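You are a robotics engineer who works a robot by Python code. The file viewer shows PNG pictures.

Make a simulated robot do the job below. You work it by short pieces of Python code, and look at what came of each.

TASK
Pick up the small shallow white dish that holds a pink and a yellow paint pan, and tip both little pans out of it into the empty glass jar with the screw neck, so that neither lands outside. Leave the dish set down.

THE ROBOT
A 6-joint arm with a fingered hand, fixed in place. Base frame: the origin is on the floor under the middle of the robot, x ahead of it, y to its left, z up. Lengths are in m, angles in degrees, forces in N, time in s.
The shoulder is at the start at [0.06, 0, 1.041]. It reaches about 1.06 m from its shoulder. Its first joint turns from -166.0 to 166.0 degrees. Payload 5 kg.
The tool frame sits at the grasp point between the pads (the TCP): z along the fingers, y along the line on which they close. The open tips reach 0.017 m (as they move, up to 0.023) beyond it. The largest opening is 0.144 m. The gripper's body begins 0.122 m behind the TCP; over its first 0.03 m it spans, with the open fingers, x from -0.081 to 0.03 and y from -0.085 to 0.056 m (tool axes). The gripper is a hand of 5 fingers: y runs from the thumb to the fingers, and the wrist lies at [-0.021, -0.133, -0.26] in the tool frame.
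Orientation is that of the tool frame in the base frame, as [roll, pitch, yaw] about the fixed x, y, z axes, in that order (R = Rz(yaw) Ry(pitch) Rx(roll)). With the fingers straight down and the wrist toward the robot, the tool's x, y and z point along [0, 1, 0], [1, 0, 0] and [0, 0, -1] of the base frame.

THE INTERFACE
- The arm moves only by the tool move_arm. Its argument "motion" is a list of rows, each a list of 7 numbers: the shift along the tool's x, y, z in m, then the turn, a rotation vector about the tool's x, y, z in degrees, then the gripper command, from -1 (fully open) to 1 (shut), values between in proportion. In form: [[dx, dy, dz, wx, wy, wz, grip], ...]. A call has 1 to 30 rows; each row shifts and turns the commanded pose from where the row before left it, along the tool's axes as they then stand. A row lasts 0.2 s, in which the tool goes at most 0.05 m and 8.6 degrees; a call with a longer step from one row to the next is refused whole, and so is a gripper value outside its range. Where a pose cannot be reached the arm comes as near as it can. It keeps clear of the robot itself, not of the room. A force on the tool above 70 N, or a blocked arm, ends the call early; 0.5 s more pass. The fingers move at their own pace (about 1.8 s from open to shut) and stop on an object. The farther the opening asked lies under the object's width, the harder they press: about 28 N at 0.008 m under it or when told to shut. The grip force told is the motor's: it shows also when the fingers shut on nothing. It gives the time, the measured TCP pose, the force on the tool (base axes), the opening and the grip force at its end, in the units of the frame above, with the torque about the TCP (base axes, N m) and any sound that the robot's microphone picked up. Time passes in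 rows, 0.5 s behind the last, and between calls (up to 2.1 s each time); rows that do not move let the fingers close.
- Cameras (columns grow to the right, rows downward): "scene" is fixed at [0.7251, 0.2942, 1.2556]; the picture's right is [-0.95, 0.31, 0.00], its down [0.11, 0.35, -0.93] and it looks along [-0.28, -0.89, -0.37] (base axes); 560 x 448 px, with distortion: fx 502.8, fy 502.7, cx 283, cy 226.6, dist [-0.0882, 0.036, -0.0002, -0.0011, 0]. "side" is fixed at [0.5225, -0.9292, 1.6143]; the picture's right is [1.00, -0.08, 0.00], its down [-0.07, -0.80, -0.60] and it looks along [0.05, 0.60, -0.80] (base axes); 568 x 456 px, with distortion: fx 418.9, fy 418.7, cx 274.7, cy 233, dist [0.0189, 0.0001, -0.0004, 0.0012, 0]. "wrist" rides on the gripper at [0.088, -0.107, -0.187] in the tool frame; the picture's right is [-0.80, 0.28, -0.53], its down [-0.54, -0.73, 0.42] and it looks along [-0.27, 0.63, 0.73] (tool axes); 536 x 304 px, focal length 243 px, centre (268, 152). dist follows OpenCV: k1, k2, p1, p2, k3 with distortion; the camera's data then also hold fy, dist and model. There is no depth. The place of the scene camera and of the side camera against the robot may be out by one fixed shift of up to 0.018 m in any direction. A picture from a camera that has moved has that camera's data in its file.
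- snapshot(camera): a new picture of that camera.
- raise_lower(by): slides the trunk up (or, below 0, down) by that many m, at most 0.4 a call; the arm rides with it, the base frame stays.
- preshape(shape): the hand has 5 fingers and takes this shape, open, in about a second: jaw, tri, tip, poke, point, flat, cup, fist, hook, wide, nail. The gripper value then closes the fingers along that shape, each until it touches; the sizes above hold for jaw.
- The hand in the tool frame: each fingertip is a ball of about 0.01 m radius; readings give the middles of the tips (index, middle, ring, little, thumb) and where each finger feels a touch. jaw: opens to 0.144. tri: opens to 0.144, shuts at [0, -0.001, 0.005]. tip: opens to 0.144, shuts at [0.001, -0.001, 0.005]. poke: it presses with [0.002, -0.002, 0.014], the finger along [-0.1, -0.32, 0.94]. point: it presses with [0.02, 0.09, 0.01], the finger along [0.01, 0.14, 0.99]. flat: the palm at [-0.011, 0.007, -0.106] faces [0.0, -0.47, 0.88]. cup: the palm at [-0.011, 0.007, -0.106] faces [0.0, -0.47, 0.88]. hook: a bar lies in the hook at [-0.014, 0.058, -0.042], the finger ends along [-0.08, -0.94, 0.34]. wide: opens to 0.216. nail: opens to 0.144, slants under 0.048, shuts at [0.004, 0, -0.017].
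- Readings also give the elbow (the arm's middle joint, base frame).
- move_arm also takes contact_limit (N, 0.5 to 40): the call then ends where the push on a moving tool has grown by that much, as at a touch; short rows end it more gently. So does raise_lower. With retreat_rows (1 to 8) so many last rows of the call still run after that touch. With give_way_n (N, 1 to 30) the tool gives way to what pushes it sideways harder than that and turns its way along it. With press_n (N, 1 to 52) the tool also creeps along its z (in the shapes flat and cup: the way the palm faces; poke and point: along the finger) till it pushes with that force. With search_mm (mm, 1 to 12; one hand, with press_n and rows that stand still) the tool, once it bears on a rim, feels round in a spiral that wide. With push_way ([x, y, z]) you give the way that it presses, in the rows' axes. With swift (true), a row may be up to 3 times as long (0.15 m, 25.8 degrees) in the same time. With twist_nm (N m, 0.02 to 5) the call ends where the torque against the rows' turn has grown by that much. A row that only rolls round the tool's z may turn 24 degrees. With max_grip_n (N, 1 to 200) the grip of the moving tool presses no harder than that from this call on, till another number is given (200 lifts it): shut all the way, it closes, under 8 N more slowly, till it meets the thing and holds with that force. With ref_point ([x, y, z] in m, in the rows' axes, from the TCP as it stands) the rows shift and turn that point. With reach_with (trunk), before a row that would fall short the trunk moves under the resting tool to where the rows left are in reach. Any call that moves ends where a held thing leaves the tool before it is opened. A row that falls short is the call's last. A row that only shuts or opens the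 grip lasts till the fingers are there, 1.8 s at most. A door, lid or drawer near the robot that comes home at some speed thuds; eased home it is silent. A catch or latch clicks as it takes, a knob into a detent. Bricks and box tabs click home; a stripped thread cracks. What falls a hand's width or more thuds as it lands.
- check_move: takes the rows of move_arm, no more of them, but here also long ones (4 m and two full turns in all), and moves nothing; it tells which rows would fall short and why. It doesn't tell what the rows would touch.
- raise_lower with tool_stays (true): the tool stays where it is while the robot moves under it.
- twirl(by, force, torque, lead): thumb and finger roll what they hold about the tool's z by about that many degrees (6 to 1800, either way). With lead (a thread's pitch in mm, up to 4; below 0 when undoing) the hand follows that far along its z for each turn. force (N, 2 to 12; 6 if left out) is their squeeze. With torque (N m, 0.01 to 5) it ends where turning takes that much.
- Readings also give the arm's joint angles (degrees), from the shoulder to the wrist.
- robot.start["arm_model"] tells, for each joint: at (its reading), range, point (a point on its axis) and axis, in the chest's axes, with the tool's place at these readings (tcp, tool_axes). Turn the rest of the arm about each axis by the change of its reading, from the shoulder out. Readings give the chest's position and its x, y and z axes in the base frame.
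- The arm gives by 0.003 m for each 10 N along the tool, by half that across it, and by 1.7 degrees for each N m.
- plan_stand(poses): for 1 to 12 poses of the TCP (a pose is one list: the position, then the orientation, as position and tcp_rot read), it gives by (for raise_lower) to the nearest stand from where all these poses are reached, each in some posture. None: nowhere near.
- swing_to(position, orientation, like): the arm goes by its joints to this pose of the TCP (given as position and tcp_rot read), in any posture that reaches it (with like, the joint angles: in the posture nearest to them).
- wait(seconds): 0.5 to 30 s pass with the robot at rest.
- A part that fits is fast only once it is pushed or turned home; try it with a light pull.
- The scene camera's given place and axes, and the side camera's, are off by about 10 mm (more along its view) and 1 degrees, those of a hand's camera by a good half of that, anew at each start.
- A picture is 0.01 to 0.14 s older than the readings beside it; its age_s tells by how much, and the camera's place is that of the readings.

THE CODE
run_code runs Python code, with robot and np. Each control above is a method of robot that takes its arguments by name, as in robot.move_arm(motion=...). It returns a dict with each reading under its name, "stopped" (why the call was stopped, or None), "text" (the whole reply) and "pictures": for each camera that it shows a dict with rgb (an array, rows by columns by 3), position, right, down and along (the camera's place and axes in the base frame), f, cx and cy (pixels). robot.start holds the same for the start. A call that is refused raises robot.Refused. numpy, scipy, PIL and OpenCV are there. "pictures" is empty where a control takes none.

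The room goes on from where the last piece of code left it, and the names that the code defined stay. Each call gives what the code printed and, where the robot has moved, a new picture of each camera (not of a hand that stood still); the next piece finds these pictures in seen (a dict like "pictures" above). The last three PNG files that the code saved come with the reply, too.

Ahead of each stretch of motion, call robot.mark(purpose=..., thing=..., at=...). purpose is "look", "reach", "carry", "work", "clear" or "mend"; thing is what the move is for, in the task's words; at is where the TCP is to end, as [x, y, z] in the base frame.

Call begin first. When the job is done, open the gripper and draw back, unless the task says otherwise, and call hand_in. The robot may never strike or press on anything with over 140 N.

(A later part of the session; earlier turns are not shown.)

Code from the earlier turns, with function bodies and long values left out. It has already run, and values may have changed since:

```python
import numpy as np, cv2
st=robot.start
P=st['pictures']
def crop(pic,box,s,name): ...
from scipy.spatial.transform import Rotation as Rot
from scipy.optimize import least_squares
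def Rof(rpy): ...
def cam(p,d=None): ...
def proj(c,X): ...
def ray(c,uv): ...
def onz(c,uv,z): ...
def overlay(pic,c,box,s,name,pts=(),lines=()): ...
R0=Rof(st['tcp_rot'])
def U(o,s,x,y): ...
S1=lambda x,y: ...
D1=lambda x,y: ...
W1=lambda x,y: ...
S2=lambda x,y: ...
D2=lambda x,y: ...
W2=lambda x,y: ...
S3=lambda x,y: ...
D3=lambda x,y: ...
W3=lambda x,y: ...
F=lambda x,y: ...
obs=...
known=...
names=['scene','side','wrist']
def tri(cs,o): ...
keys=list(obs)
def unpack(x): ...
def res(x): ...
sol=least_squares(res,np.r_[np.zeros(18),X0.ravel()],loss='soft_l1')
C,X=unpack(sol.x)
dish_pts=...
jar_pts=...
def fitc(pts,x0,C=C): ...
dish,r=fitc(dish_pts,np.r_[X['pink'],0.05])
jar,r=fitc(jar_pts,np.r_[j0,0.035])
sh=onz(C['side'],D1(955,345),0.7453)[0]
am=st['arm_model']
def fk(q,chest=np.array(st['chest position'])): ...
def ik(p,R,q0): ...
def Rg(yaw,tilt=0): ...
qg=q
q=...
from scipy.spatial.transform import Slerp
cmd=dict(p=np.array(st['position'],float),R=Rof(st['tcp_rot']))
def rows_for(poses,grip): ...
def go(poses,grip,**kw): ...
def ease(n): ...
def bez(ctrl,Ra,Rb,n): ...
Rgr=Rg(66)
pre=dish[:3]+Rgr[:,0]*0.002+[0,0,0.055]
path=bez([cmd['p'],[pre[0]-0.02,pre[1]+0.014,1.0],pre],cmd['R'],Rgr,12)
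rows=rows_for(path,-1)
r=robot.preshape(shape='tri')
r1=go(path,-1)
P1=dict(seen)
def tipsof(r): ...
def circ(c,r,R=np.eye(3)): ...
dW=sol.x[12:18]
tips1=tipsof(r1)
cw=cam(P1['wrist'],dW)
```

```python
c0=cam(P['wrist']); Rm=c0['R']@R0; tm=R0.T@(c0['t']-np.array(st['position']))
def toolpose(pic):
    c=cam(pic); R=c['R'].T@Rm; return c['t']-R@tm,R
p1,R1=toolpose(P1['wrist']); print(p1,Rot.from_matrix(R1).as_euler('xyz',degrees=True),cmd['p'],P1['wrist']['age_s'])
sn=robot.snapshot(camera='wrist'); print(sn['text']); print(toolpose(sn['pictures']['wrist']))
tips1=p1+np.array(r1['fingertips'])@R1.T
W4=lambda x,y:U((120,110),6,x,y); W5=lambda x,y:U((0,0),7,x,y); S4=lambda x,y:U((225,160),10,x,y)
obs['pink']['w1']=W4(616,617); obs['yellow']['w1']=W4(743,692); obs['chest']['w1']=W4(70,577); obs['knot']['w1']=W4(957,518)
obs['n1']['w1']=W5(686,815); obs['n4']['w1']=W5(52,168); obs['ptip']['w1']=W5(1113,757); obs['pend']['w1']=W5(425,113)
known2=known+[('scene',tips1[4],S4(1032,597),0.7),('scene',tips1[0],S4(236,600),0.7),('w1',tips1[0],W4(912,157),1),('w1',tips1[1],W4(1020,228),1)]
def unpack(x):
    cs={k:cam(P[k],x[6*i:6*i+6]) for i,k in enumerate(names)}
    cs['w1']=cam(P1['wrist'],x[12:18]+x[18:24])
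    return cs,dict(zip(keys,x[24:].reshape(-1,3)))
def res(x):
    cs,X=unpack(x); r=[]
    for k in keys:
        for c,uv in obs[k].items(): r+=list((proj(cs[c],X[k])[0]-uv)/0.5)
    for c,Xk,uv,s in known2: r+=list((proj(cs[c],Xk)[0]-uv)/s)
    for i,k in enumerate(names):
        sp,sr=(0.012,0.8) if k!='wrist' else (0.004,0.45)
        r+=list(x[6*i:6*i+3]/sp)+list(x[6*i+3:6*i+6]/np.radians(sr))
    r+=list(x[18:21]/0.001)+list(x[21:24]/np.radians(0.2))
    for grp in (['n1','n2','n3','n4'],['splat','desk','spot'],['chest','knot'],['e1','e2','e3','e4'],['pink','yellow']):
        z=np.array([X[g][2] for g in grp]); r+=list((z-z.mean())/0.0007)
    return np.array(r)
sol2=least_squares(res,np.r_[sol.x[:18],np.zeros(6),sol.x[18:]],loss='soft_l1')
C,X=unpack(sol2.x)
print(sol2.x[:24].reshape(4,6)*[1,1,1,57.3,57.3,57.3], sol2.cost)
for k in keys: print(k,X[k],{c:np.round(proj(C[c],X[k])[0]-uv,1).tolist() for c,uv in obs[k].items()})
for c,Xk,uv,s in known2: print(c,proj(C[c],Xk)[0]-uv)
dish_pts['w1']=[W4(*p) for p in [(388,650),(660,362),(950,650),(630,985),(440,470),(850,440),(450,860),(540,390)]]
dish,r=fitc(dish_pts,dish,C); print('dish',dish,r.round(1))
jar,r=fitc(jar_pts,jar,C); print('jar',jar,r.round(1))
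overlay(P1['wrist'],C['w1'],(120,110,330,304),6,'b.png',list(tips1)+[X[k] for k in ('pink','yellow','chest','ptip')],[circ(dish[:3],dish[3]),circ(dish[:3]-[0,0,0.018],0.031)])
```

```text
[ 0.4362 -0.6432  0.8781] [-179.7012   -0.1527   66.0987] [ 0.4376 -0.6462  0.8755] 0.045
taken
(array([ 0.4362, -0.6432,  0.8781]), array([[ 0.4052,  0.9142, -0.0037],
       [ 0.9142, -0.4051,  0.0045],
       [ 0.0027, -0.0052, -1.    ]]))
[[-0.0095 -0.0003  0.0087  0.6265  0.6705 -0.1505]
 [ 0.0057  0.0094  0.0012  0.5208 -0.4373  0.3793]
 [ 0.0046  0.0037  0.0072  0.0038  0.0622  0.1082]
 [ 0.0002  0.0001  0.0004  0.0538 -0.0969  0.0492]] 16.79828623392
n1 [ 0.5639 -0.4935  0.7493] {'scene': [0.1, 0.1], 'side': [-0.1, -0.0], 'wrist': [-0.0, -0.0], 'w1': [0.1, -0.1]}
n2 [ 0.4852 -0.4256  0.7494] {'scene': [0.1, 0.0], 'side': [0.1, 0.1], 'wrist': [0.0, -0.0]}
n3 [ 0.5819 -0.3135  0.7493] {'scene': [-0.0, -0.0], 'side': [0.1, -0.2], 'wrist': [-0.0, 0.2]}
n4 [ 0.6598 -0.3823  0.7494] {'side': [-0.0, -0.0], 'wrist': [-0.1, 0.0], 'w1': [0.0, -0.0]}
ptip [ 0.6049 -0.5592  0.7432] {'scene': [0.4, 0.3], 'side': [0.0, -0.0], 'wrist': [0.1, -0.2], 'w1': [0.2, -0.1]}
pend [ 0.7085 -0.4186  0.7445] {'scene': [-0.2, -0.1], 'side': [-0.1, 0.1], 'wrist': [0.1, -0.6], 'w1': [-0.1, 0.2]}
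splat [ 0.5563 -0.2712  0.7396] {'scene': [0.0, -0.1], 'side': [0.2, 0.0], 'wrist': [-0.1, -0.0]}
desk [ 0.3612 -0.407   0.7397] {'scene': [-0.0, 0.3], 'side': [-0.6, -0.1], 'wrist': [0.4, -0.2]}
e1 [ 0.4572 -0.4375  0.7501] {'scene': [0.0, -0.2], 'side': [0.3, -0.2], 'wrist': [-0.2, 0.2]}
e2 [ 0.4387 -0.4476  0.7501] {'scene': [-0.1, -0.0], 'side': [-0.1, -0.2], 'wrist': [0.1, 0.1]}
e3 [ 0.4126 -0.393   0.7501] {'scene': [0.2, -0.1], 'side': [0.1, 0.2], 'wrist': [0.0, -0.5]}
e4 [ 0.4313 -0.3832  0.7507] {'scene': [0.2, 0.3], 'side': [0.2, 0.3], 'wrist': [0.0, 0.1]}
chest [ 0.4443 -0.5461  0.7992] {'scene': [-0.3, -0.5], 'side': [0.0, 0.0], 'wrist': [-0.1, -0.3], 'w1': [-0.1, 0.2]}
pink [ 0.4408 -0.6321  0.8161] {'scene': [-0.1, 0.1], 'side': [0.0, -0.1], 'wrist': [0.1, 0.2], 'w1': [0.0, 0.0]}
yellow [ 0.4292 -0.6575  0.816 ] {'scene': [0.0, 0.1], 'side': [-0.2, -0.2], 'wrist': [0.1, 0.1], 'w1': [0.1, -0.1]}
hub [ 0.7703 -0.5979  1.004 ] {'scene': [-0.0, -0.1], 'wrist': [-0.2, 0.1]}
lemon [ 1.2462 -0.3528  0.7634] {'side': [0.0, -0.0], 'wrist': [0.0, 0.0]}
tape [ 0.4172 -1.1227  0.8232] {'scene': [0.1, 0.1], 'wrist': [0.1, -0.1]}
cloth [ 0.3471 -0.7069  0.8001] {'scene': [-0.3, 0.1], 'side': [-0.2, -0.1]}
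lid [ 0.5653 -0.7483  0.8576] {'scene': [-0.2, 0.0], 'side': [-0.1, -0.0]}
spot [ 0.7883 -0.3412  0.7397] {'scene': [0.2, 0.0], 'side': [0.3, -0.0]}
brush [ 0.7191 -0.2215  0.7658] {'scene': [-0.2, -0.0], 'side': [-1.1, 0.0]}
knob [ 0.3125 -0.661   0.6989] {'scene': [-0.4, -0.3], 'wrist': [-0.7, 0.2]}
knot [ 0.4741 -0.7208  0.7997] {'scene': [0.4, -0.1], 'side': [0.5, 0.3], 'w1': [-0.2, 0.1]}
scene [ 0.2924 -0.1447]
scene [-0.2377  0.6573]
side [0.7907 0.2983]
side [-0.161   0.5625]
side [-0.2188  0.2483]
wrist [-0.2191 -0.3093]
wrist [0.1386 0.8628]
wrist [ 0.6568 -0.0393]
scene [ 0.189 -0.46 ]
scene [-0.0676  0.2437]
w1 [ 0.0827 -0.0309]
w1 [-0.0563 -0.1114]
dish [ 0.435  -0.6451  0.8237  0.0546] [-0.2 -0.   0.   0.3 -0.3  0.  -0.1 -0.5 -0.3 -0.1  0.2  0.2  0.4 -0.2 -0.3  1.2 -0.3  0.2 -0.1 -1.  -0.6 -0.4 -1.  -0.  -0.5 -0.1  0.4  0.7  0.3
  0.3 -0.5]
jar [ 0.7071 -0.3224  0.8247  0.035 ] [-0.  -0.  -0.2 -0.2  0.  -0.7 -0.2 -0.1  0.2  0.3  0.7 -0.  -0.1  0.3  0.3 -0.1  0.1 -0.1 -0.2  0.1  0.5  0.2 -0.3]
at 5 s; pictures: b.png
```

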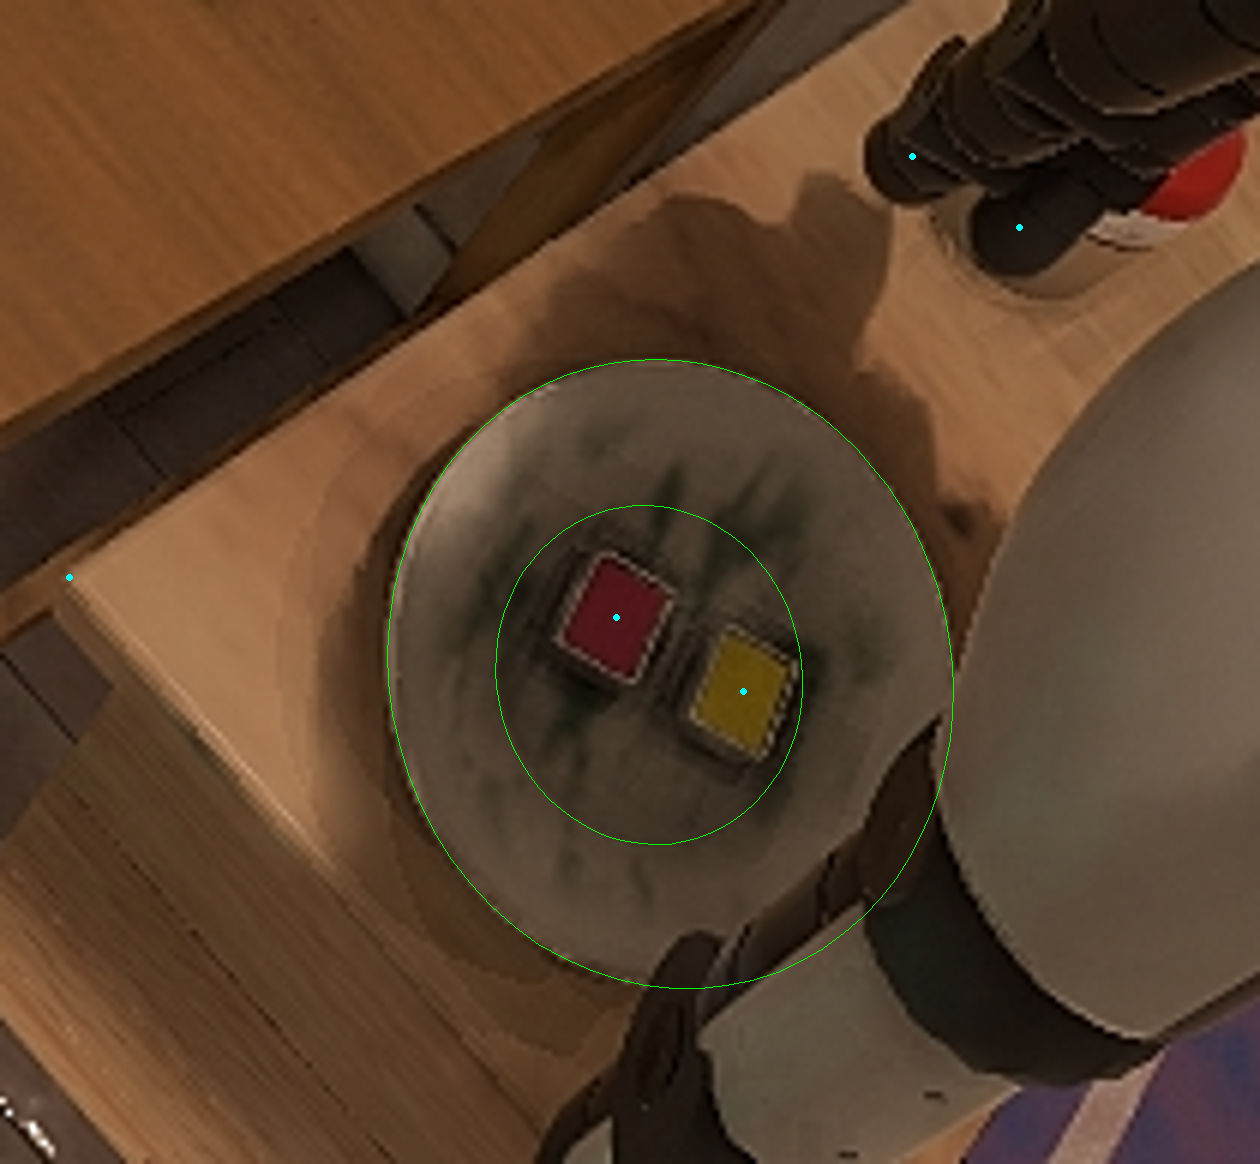

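```python
print(tm, Rm)
c=robot.check_move(motion=[[0,0,0,0,0,0,-1]]); print(c)
print(cmd['p']+np.array(r1['fingertips'])@cmd['R'].T)
print(tips1); print(tipsof(r1))
print(r1['pictures'].keys(), sn.keys())
if 'wrist' in r1['pictures']: print(toolpose(r1['pictures']['wrist']))
print(fk(r1['joint angles'],np.array(r1['chest position']))[0], fk(st['joint angles'])[0])
```

```text
[ 0.0871 -0.1057 -0.1868] [[-0.7952  0.2836 -0.536 ]
 [-0.5437 -0.7248  0.4231]
 [-0.2685  0.6279  0.7305]]
{'stopped': None, 'text': 'every row is in reach\nfingertips at the last pose, as now bent (base frame): [[0.518, -0.667, 0.871], [0.509, -0.69, 0.87], [0.415, -0.673, 0.954], [0.407, -0.687, 0.964], [0.363, -0.612, 0.873]]', 'every row is in reach': '', 'fingertips at the last pose, as now bent (base frame)': [[0.518, -0.667, 0.871], [0.509, -0.69, 0.87], [0.415, -0.673, 0.954], [0.407, -0.687, 0.964], [0.363, -0.612, 0.873]], 'pictures': {}}
[[ 0.5167 -0.6678  0.8704]
 [ 0.5075 -0.6914  0.8705]
 [ 0.4138 -0.6741  0.9539]
 [ 0.4063 -0.6876  0.9636]
 [ 0.3611 -0.6128  0.8731]]
[[ 0.5154 -0.6646  0.8726]
 [ 0.5062 -0.6883  0.8726]
 [ 0.4128 -0.6716  0.9564]
 [ 0.4054 -0.6851  0.9661]
 [ 0.3597 -0.61    0.8761]]
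[[ 0.5173 -0.6675  0.8732]
 [ 0.5081 -0.6912  0.8733]
 [ 0.4145 -0.6743  0.957 ]
 [ 0.4072 -0.6878  0.9667]
 [ 0.3616 -0.6129  0.8765]]
dict_keys([]) dict_keys(['stopped', 'text', 'taken', 'pictures'])
[ 0.4389 -0.6447  0.879 ] [ 0.1963 -0.4782  1.1001]
at 5 s; pictures: scene, wrist, side
```

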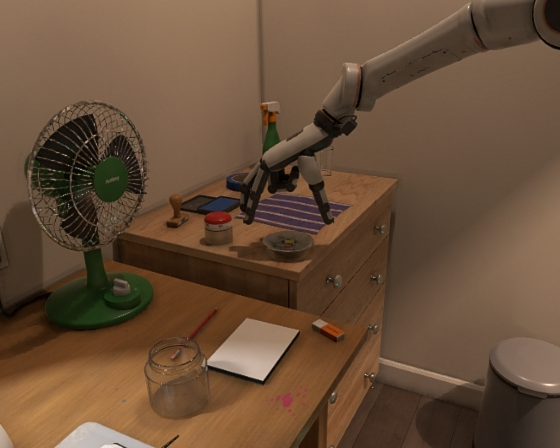

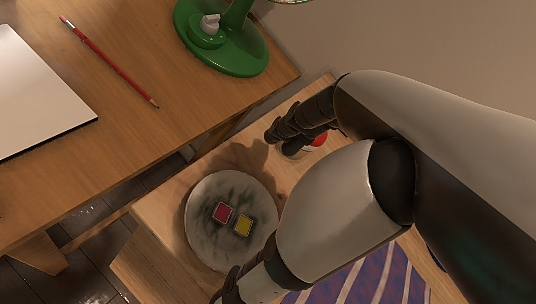

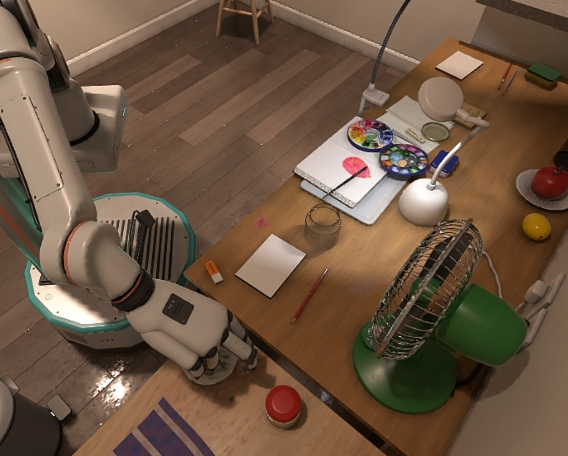

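```python
grasp=cmd['p']+np.array([-0.001,-0.0014,-0.055])
path=bez([cmd['p'],grasp],cmd['R'],Rgr,5)
r2=go(path,-0.85)
```

```text
t: 6.5
position: [0.437, -0.6475, 0.8216]
tcp_rot: [-179.8, -0.1, 66.1]
wrist_force: [0.2, 0.2, 0.1]
wrist_torque: [0.0, 0.0, -0.01]
grip_width: 0.1312
finger_force: 0.1
shape: tri
fingertips: [[0.0131, 0.0753, 0.0056], [-0.0119, 0.0753, 0.0061], [-0.0352, -0.0104, -0.0784], [-0.0519, -0.0118, -0.0873], [0.0001, -0.0784, 0.0037]]
joint angles: [68.0, 46.9, 0.0, 73.0, 29.1, 46.0, -83.7]
elbow: [0.1697, -0.2627, 1.2539]
joints allow a turn about the tool's z of: [20.0, -40.0]
trunk travel left (down, up): [-0.45, 0.14]
chest position: [0.0009, -0.0015, 1.0406]
chest axes: [[1.0, 0.0, -0.0005], [0.0, 1.0, 0.0016], [0.0005, -0.0016, 1.0]]
at 6 s; pictures: scene, wrist, side
```

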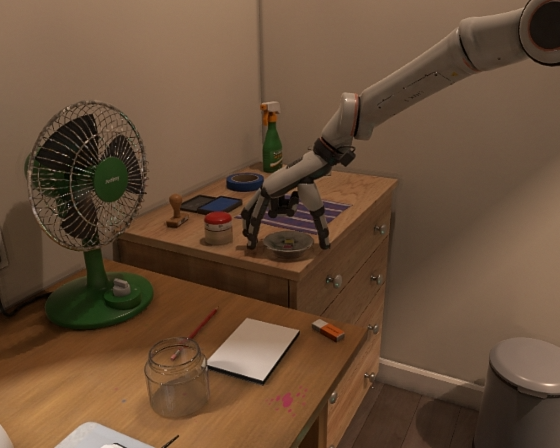

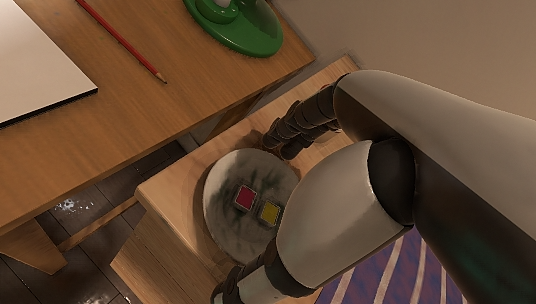

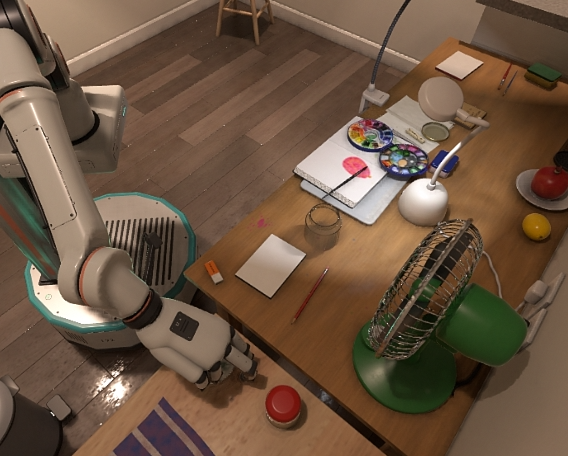

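```python
P2=dict(seen); dW=sol2.x[12:18]
p2,R2=toolpose(P2['wrist']); print(p2,Rot.from_matrix(R2).as_euler('xyz',degrees=True),cmd['p'])
tips2=p2+np.array(r2['fingertips'])@R2.T; print(tips2)
overlay(P2['scene'],C['scene'],(225,170,355,275),10,'a.png',tips2,[circ(dish[:3],dish[3])])
overlay(P2['wrist'],cam(P2['wrist'],dW),(120,100,330,304),5,'b.png',tips2,[circ(dish[:3],dish[3])])
print(R2.T@(dish[:3]-p2))
```

```text
[ 0.435  -0.6452  0.8214] [-179.644    -0.2445   66.0714] [ 0.4366 -0.6476  0.8205]
[[ 0.5092 -0.6637  0.8154]
 [ 0.499  -0.6866  0.8148]
 [ 0.4116 -0.6737  0.8997]
 [ 0.4035 -0.6884  0.9086]
 [ 0.3634 -0.6133  0.8182]]
[ 0.0001 -0.0001 -0.0022]
at 6 s; pictures: a.png, b.png
```

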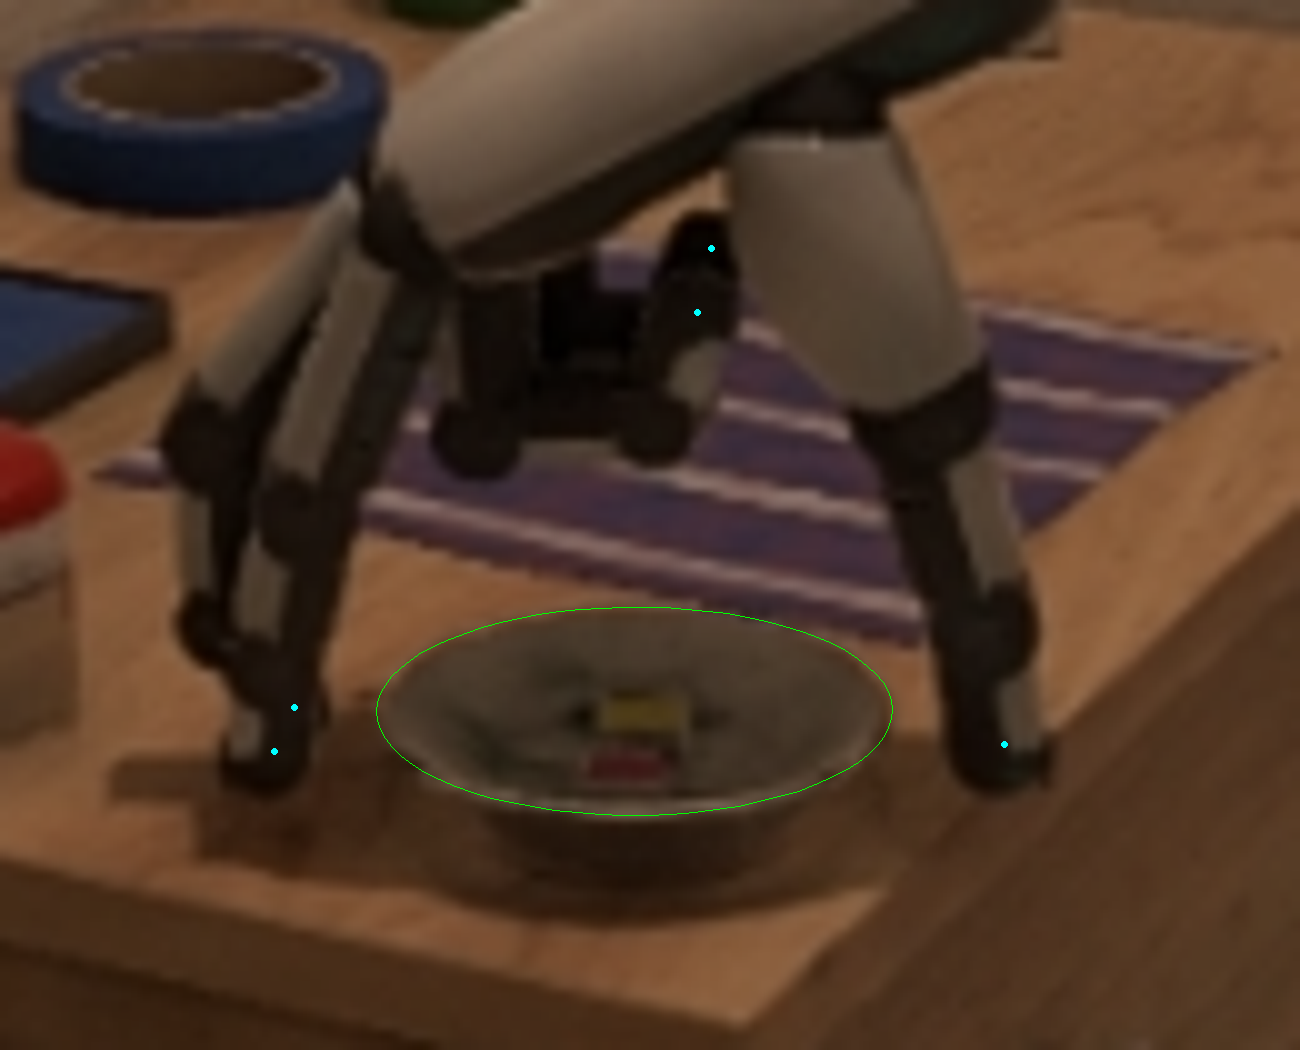

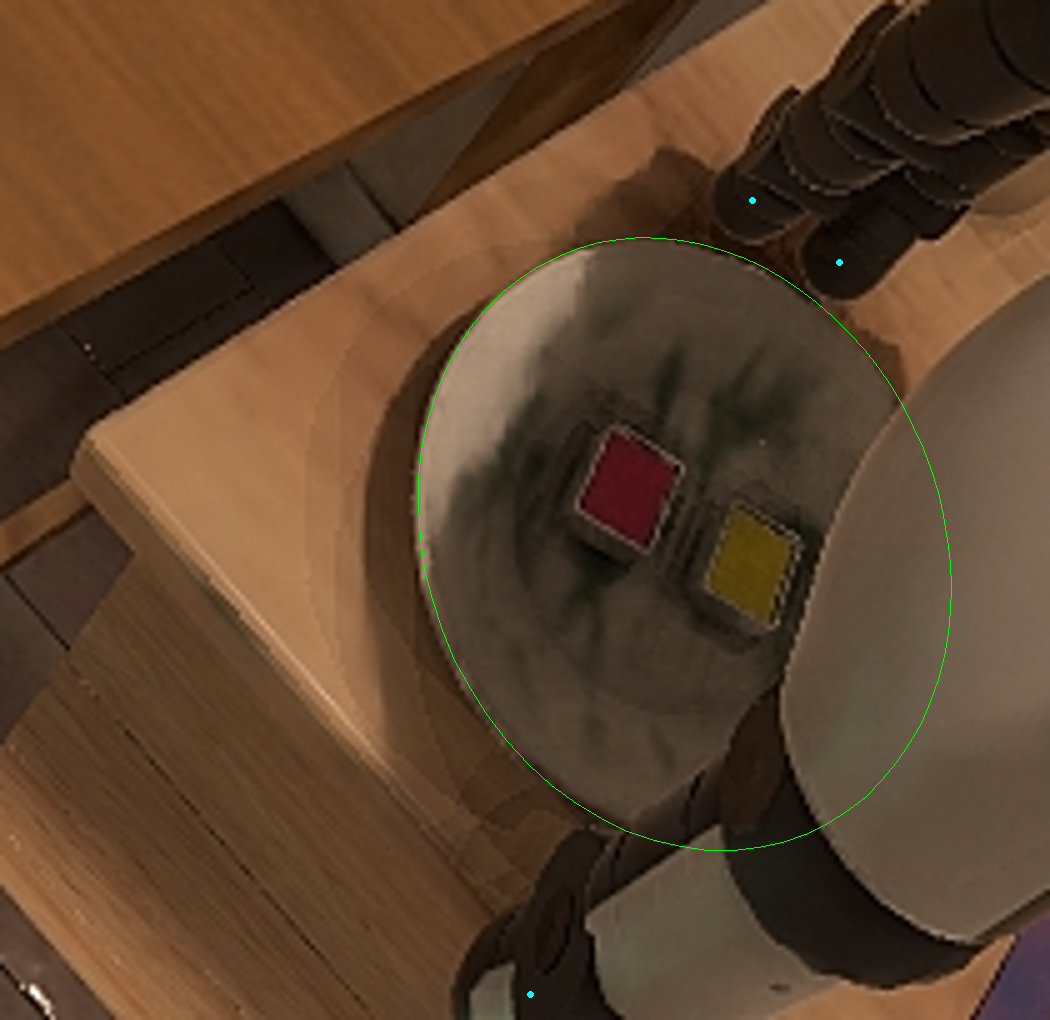

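```python
grasp=cmd['p']+np.array([0,0,-0.0018])
r3=go([(grasp,Rgr),(grasp,Rgr)],[-0.7,1],max_grip_n=10)
```

```text
t: 8.2
position: [0.4379, -0.6475, 0.8194]
tcp_rot: [-179.8, -0.1, 66.1]
wrist_force: [0.2, 0.0, -0.2]
wrist_torque: [0.0, 0.01, 0.03]
grip_width: 0.1022
finger_force: 10.0
shape: tri
fingertips: [[0.0128, 0.0616, 0.0059], [-0.0125, 0.0606, 0.0054], [-0.0352, -0.0101, -0.0803], [-0.0514, -0.0118, -0.0891], [-0.0002, -0.063, 0.0038]]
touch: [[0.0111, 0.0532, 0.0062], [-0.0104, 0.0528, 0.0058], -, -, [0.0024, -0.0545, 0.0035]]
joint angles: [68.0, 47.0, 0.0, 73.2, 29.3, 45.8, -83.9]
elbow: [0.1674, -0.2648, 1.2534]
joints allow a turn about the tool's z of: [20.0, -40.0]
trunk travel left (down, up): [-0.45, 0.14]
chest position: [0.0009, -0.0015, 1.0406]
chest axes: [[1.0, 0.0, -0.0005], [0.0, 1.0, 0.0016], [0.0005, -0.0016, 1.0]]
at 8 s; pictures: scene, wrist, side
```

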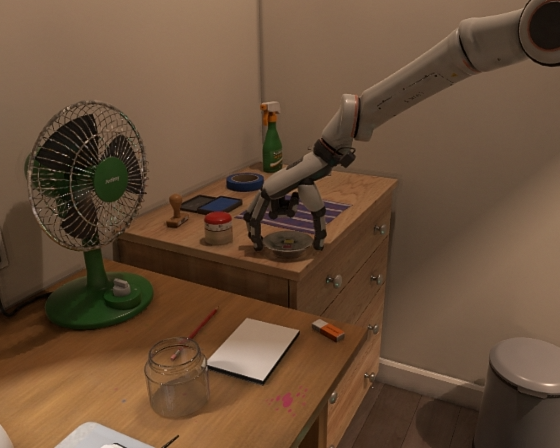

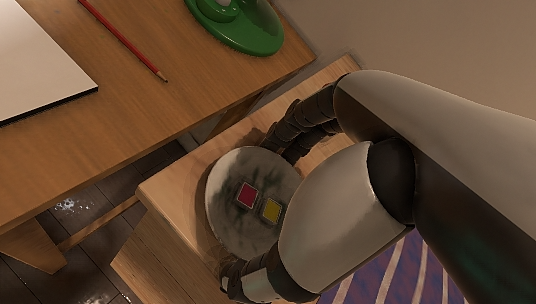

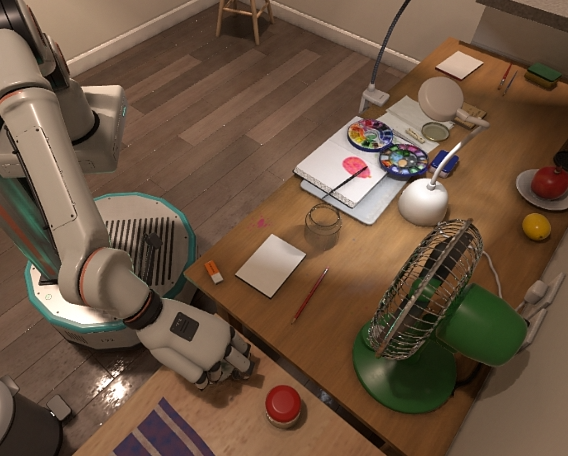

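```python
P3=dict(seen)
p3,R3=toolpose(P3['wrist']); print(p3,Rot.from_matrix(R3).as_euler('xyz',degrees=True),cmd['p'])
tips3=p3+np.array(r3['fingertips'])@R3.T; print(tips3)
overlay(P3['scene'],C['scene'],(225,170,355,275),10,'a.png',tips3,[circ(dish[:3],dish[3])])
overlay(P3['wrist'],cam(P3['wrist'],dW),(120,100,330,304),5,'b.png',tips3,[circ(dish[:3],dish[3])])
print(R3.T@(dish[:3]-p3))
```

```text
[ 0.4362 -0.6459  0.8199] [-179.684    -0.1971   66.1634] [ 0.4366 -0.6476  0.8187]
[[ 0.4977 -0.6591  0.8137]
 [ 0.4865 -0.6818  0.8141]
 [ 0.413  -0.6745  0.9001]
 [ 0.405  -0.6886  0.9089]
 [ 0.3785 -0.6206  0.8164]]
[ 0.0003 -0.0014 -0.0038]
at 8 s; pictures: a.png, b.png
```

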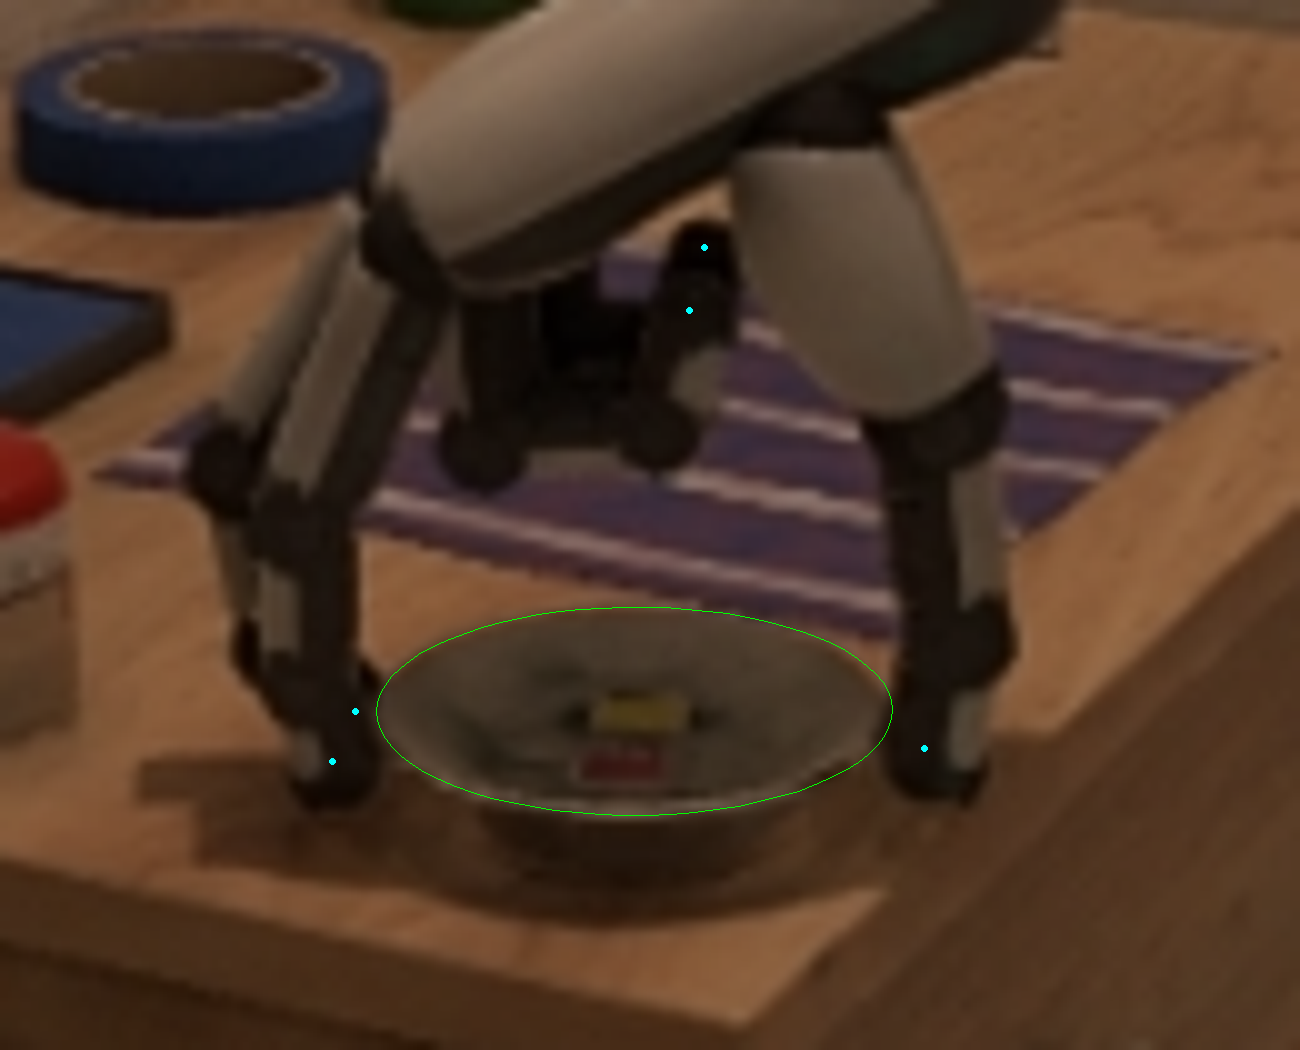

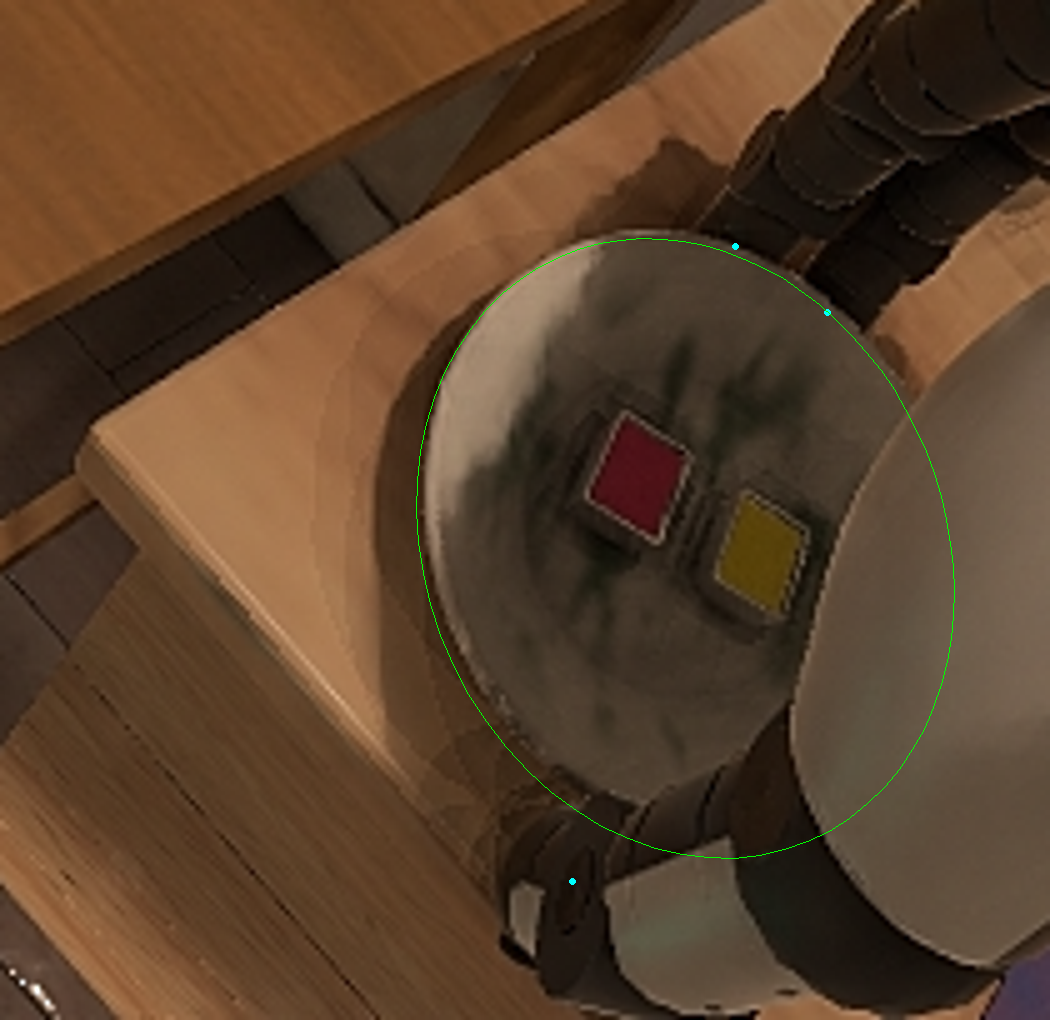

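```python
robot.mark(purpose='carry',thing='small shallow white dish with the paint pans',at=[0.68,-0.378,0.862])
lift=grasp+np.array([0.006,0.007,0.04])
r4=go(bez([cmd['p'],grasp+[0,0,0.025],lift],Rgr,Rgr,5),1)
```

```text
t: 9.7
position: [0.4427, -0.6416, 0.8598]
tcp_rot: [-179.8, -0.1, 66.0]
wrist_force: [-0.5, 0.2, -1.0]
wrist_torque: [0.0, -0.03, 0.0]
grip_width: 0.0999
finger_force: 10.2
shape: tri
fingertips: [[0.0121, 0.0591, 0.0061], [-0.013, 0.0591, 0.0044], [-0.0356, -0.0075, -0.0925], [-0.0523, -0.0077, -0.0997], [0.0, -0.0618, 0.0047]]
touch: [[0.0104, 0.052, 0.0063], [-0.0097, 0.0522, 0.0043], -, -, [0.0026, -0.054, 0.004]]
joint angles: [67.3, 43.4, 0.0, 73.3, 25.9, 48.3, -80.6]
elbow: [0.1632, -0.2513, 1.2732]
joints allow a turn about the tool's z of: [20.0, -40.0]
trunk travel left (down, up): [-0.45, 0.14]
chest position: [0.001, -0.0016, 1.0405]
chest axes: [[1.0, 0.0, -0.0005], [0.0, 1.0, 0.0016], [0.0005, -0.0016, 1.0]]
at 10 s; pictures: scene, wrist, side
```

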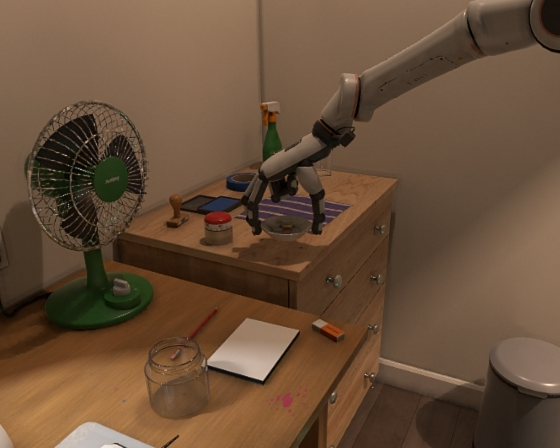

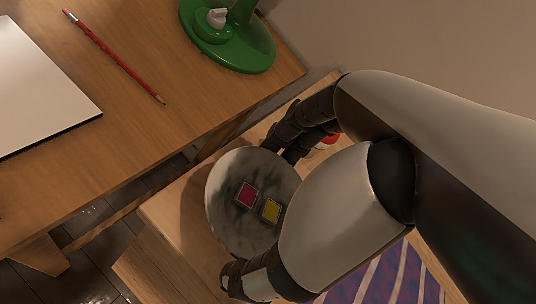

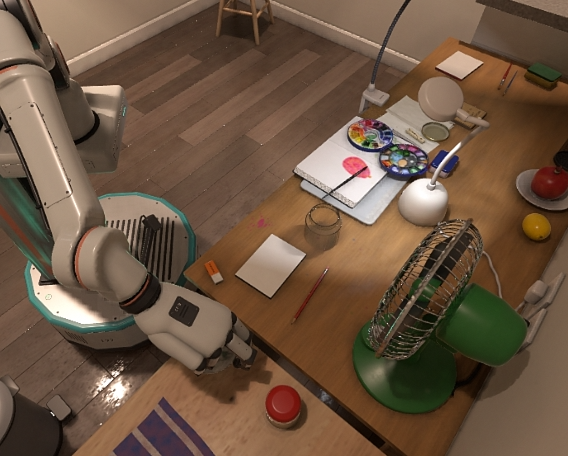

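```python
P4=dict(seen)
p4,R4=toolpose(P4['wrist']); print(p4,Rot.from_matrix(R4).as_euler('xyz',degrees=True),cmd['p'])
dt=np.array([-0.0005,0.0002,-0.004])
def show(Pk,r,bs,bd=None,bw=(120,60,330,304)):
    p,R=toolpose(Pk['wrist']); t=p+np.array(r['fingertips'])@R.T
    L=[circ(p+R@dt,0.0546,R),circ(jar[:3],jar[3])]
    pts=list(t[[0,1,4]])+[jar[:3]]
    overlay(Pk['scene'],C['scene'],bs,8,'a.png',pts,L)
    overlay(Pk['wrist'],cam(Pk['wrist'],dW),bw,5,'b.png',pts,L)
    if bd: overlay(Pk['side'],C['side'],bd,9,'c.png',pts,L)
    return p,R
show(P4,r4,(220,160,355,275))
```

```text
[ 0.4422 -0.6381  0.8585] [-179.6856   -0.1392   66.0998] [ 0.4426 -0.6406  0.8587]
at 10 s; pictures: a.png, b.png
```

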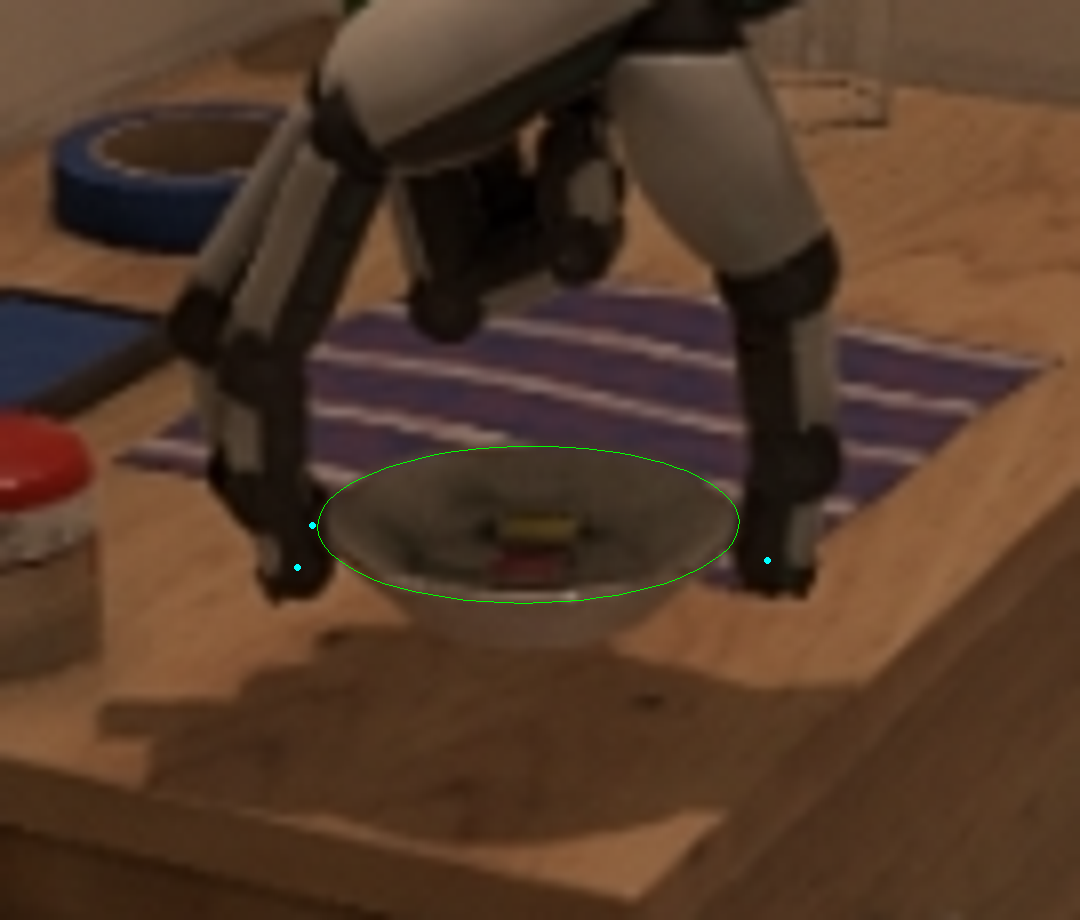

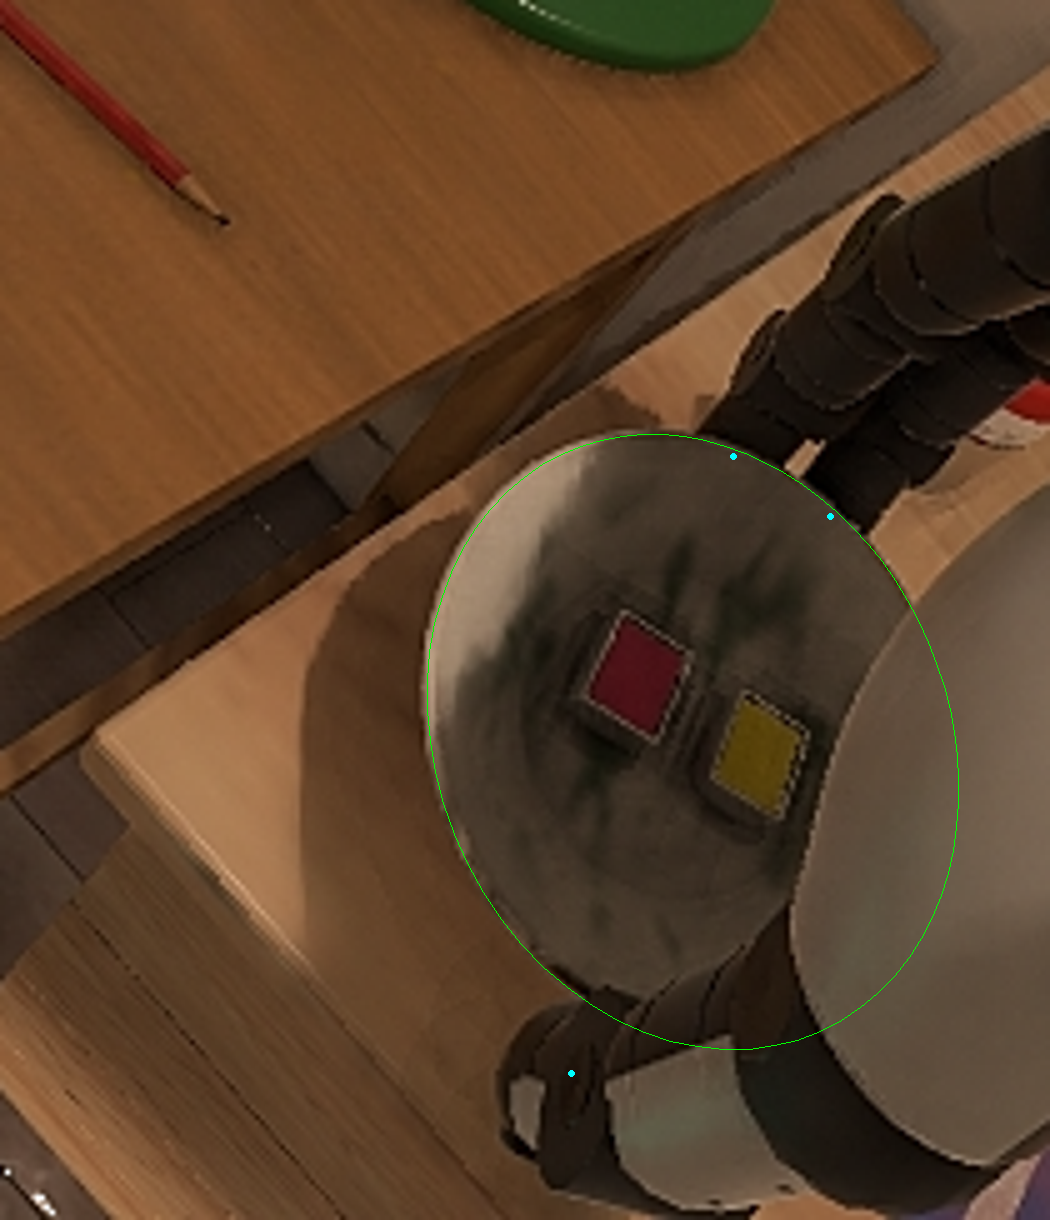

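```python
lipT=dt+[0.0546,0,0]
prof=[(0.0546,0),(0.0546,0.004)]+[(0.0546-(0.0546-0.034)*s,0.004+0.0205*s) for s in np.linspace(0,1,12)]+[(r,0.0245) for r in (0.028,0.02,0.01)]
th=np.linspace(0,2*np.pi,180)
body=np.concatenate([np.c_[r*np.cos(th),r*np.sin(th),np.full_like(th,z)] for r,z in prof])+dt
YAW=58; hx=np.array([np.cos(np.radians(YAW)),np.sin(np.radians(YAW)),0])
off=np.array([0.0008,-0.002,0.0])   # commanded minus camera-derived pose
def pourpose(t,h,back=0.010):
    R=Rg(YAW,t); return jar[:3]-back*hx+[0,0,h]-R@lipT,R
def clear(p,R):
    B=p+body@R.T; rr=np.hypot(B[:,0]-jar[0],B[:,1]-jar[1]); return np.hypot(rr-jar[3],B[:,2]-jar[2]).min()-0.002
hs={}
for t in range(15,91,5):
    for h in np.arange(0.04,0.0049,-0.0005):
        if clear(*pourpose(t,h))<0.006: break
    hs[t]=h
print({k:round(v,4) for k,v in hs.items()})
def H(t): return np.interp(t,list(hs),list(hs.values()))
pe,Re=pourpose(18,H(18)+0.006); pe=pe+off
path=bez([cmd['p'],cmd['p']+[0.04,0.045,0.035],pe+[-0.04,-0.05,0.012],pe],cmd['R'],Re,16)
q=np.array(r4['joint angles'])
for p,R in path:
    q,c=ik(p,R,q); print(p.round(3),q.round(0),round(clear(p,R),3))
for t in range(20,86,10):
    p,R=pourpose(t,H(t)); q,c=ik(p,R,q); print(t,p.round(3),q.round(0),fk(q)[2][5].round(2),(p+R@tm).round(3))
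print(robot.check_move(motion=rows_for(path+[pourpose(t,H(t)) for t in range(25,86,5)],1))['text'])
```

```text
{15: np.float64(0.026), 20: np.float64(0.0235), 25: np.float64(0.02), 30: np.float64(0.0175), 35: np.float64(0.015), 40: np.float64(0.0125), 45: np.float64(0.0105), 50: np.float64(0.0085), 55: np.float64(0.0065), 60: np.float64(0.005), 65: np.float64(0.005), 70: np.float64(0.005), 75: np.float64(0.005), 80: np.float64(0.005), 85: np.float64(0.005), 90: np.float64(0.005)}
[ 0.449 -0.634  0.863] [ 67.  42.   0.  75.  26.  47. -80.] 0.316
[ 0.458 -0.623  0.868] [ 65.  41.   0.  77.  26.  44. -77.] 0.302
[ 0.471 -0.609  0.872] [ 63.  39.   0.  80.  26.  42. -75.] 0.284
[ 0.485 -0.593  0.876] [ 61.  37.   0.  82.  25.  38. -71.] 0.263
[ 0.502 -0.574  0.878] [ 58.  35.   0.  85.  23.  35. -66.] 0.239
[ 0.52  -0.554  0.88 ] [ 55.  33.   0.  88.  20.  31. -59.] 0.212
[ 0.539 -0.532  0.881] [ 51.  32.   0.  90.  15.  27. -51.] 0.185
[ 0.559 -0.511  0.881] [ 48.  31.   0.  91.   7.  25. -40.] 0.157
[ 0.578 -0.489  0.88 ] [ 44.  30.   0.  92.  -2.  23. -28.] 0.129
[ 0.597 -0.467  0.879] [ 41.  30.   0.  93. -13.  22. -14.] 0.102
[ 0.615 -0.447  0.878] [ 37.  30.   0.  93. -24.  23.  -2.] 0.077
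[ 0.632 -0.428  0.876] [ 34.  31.   0.  93. -34.  24.   9.] 0.055
[ 0.646 -0.411  0.874] [ 31.  31.   0.  92. -41.  26.  16.] 0.038
[ 0.658 -0.397  0.872] [ 29.  32.   0.  91. -46.  28.  22.] 0.027
[ 0.668 -0.385  0.87 ] [ 27.  33.   0.  91. -50.  29.  25.] 0.018
[ 0.674 -0.377  0.868] [ 26.  33.   0.  90. -52.  31.  27.] 0.012
20 [ 0.674 -0.375  0.863] [ 25.  34.   0.  90. -57.  32.  31.] [ 0.6  -0.25  1.11] [ 0.662 -0.195  1.009]
30 [ 0.676 -0.372  0.866] [ 20.  36.   0.  89. -72.  41.  37.] [ 0.62 -0.21  1.1 ] [ 0.676 -0.173  0.984]
40 [ 0.678 -0.368  0.869] [ 16.  39.   0.  87. -84.  52.  38.] [ 0.65 -0.17  1.08] [ 0.688 -0.154  0.956]
50 [ 0.682 -0.363  0.872] [ 13.  43.   0.  84. -93.  62.  36.] [ 0.67 -0.13  1.06] [ 0.697 -0.138  0.925]
60 [ 0.685 -0.357  0.875] [   9.   48.    0.   80. -102.   72.   32.] [ 0.69 -0.1   1.02] [ 0.705 -0.126  0.892]
70 [ 0.69  -0.35   0.879] [   7.   53.    0.   77. -110.   82.   26.] [ 0.7  -0.08  0.99] [ 0.709 -0.119  0.861]
80 [ 0.695 -0.342  0.882] [   5.   59.    0.   72. -118.   92.   19.] [ 0.72 -0.06  0.95] [ 0.71  -0.117  0.829]
every row is in reach
fingertips at the last pose, as now bent (base frame): [[0.746, -0.374, 0.87], [0.746, -0.374, 0.895], [0.739, -0.258, 0.927], [0.741, -0.253, 0.944], [0.643, -0.308, 0.883]]
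at 10 s; pictures: scene, wrist, side
```

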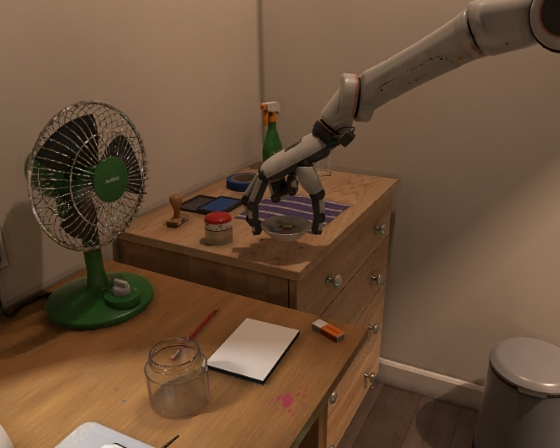

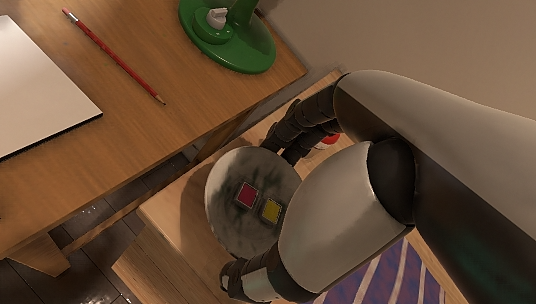

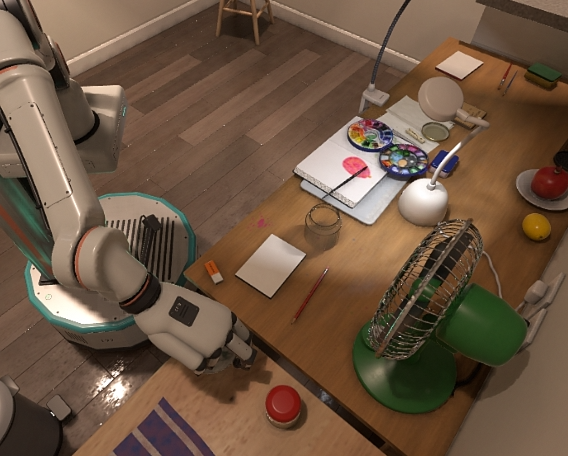

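```python
pe,Re=pourpose(14,H(15)+0.007); pe=pe+off
path=bez([cmd['p'],cmd['p']+[0.04,0.045,0.035],pe+[-0.04,-0.05,0.012],pe],cmd['R'],Re,16)
robot.mark(purpose='carry',thing='small shallow white dish with the paint pans',at=[float(v) for v in pe])
r5=go(path,1)
```

```text
t: 13.9
position: [0.6753, -0.3774, 0.8671]
tcp_rot: [180.0, 14.0, 58.0]
wrist_force: [-0.3, -0.1, -1.5]
wrist_torque: [-0.01, -0.04, 0.0]
grip_width: 0.1023
finger_force: 9.9
shape: tri
fingertips: [[0.0132, 0.0603, 0.0069], [-0.013, 0.0591, 0.0044], [-0.0359, -0.0059, -0.0928], [-0.0523, -0.0077, -0.0997], [0.0, -0.0618, 0.0047]]
touch: [[0.0111, 0.0517, 0.0066], [-0.0102, 0.0514, 0.0054], -, -, [0.002, -0.0539, 0.004]]
joint angles: [27.3, 32.7, 0.0, 90.5, -43.7, 27.8, 22.4]
elbow: [0.2614, -0.1013, 1.3152]
joints allow a turn about the tool's z of: [100.0, 0.0]
trunk travel left (down, up): [-0.45, 0.14]
chest position: [0.0017, -0.0001, 1.0402]
chest axes: [[1.0, 0.0, -0.0013], [0.0, 1.0, 0.0006], [0.0013, -0.0006, 1.0]]
at 14 s; pictures: scene, wrist, side
```

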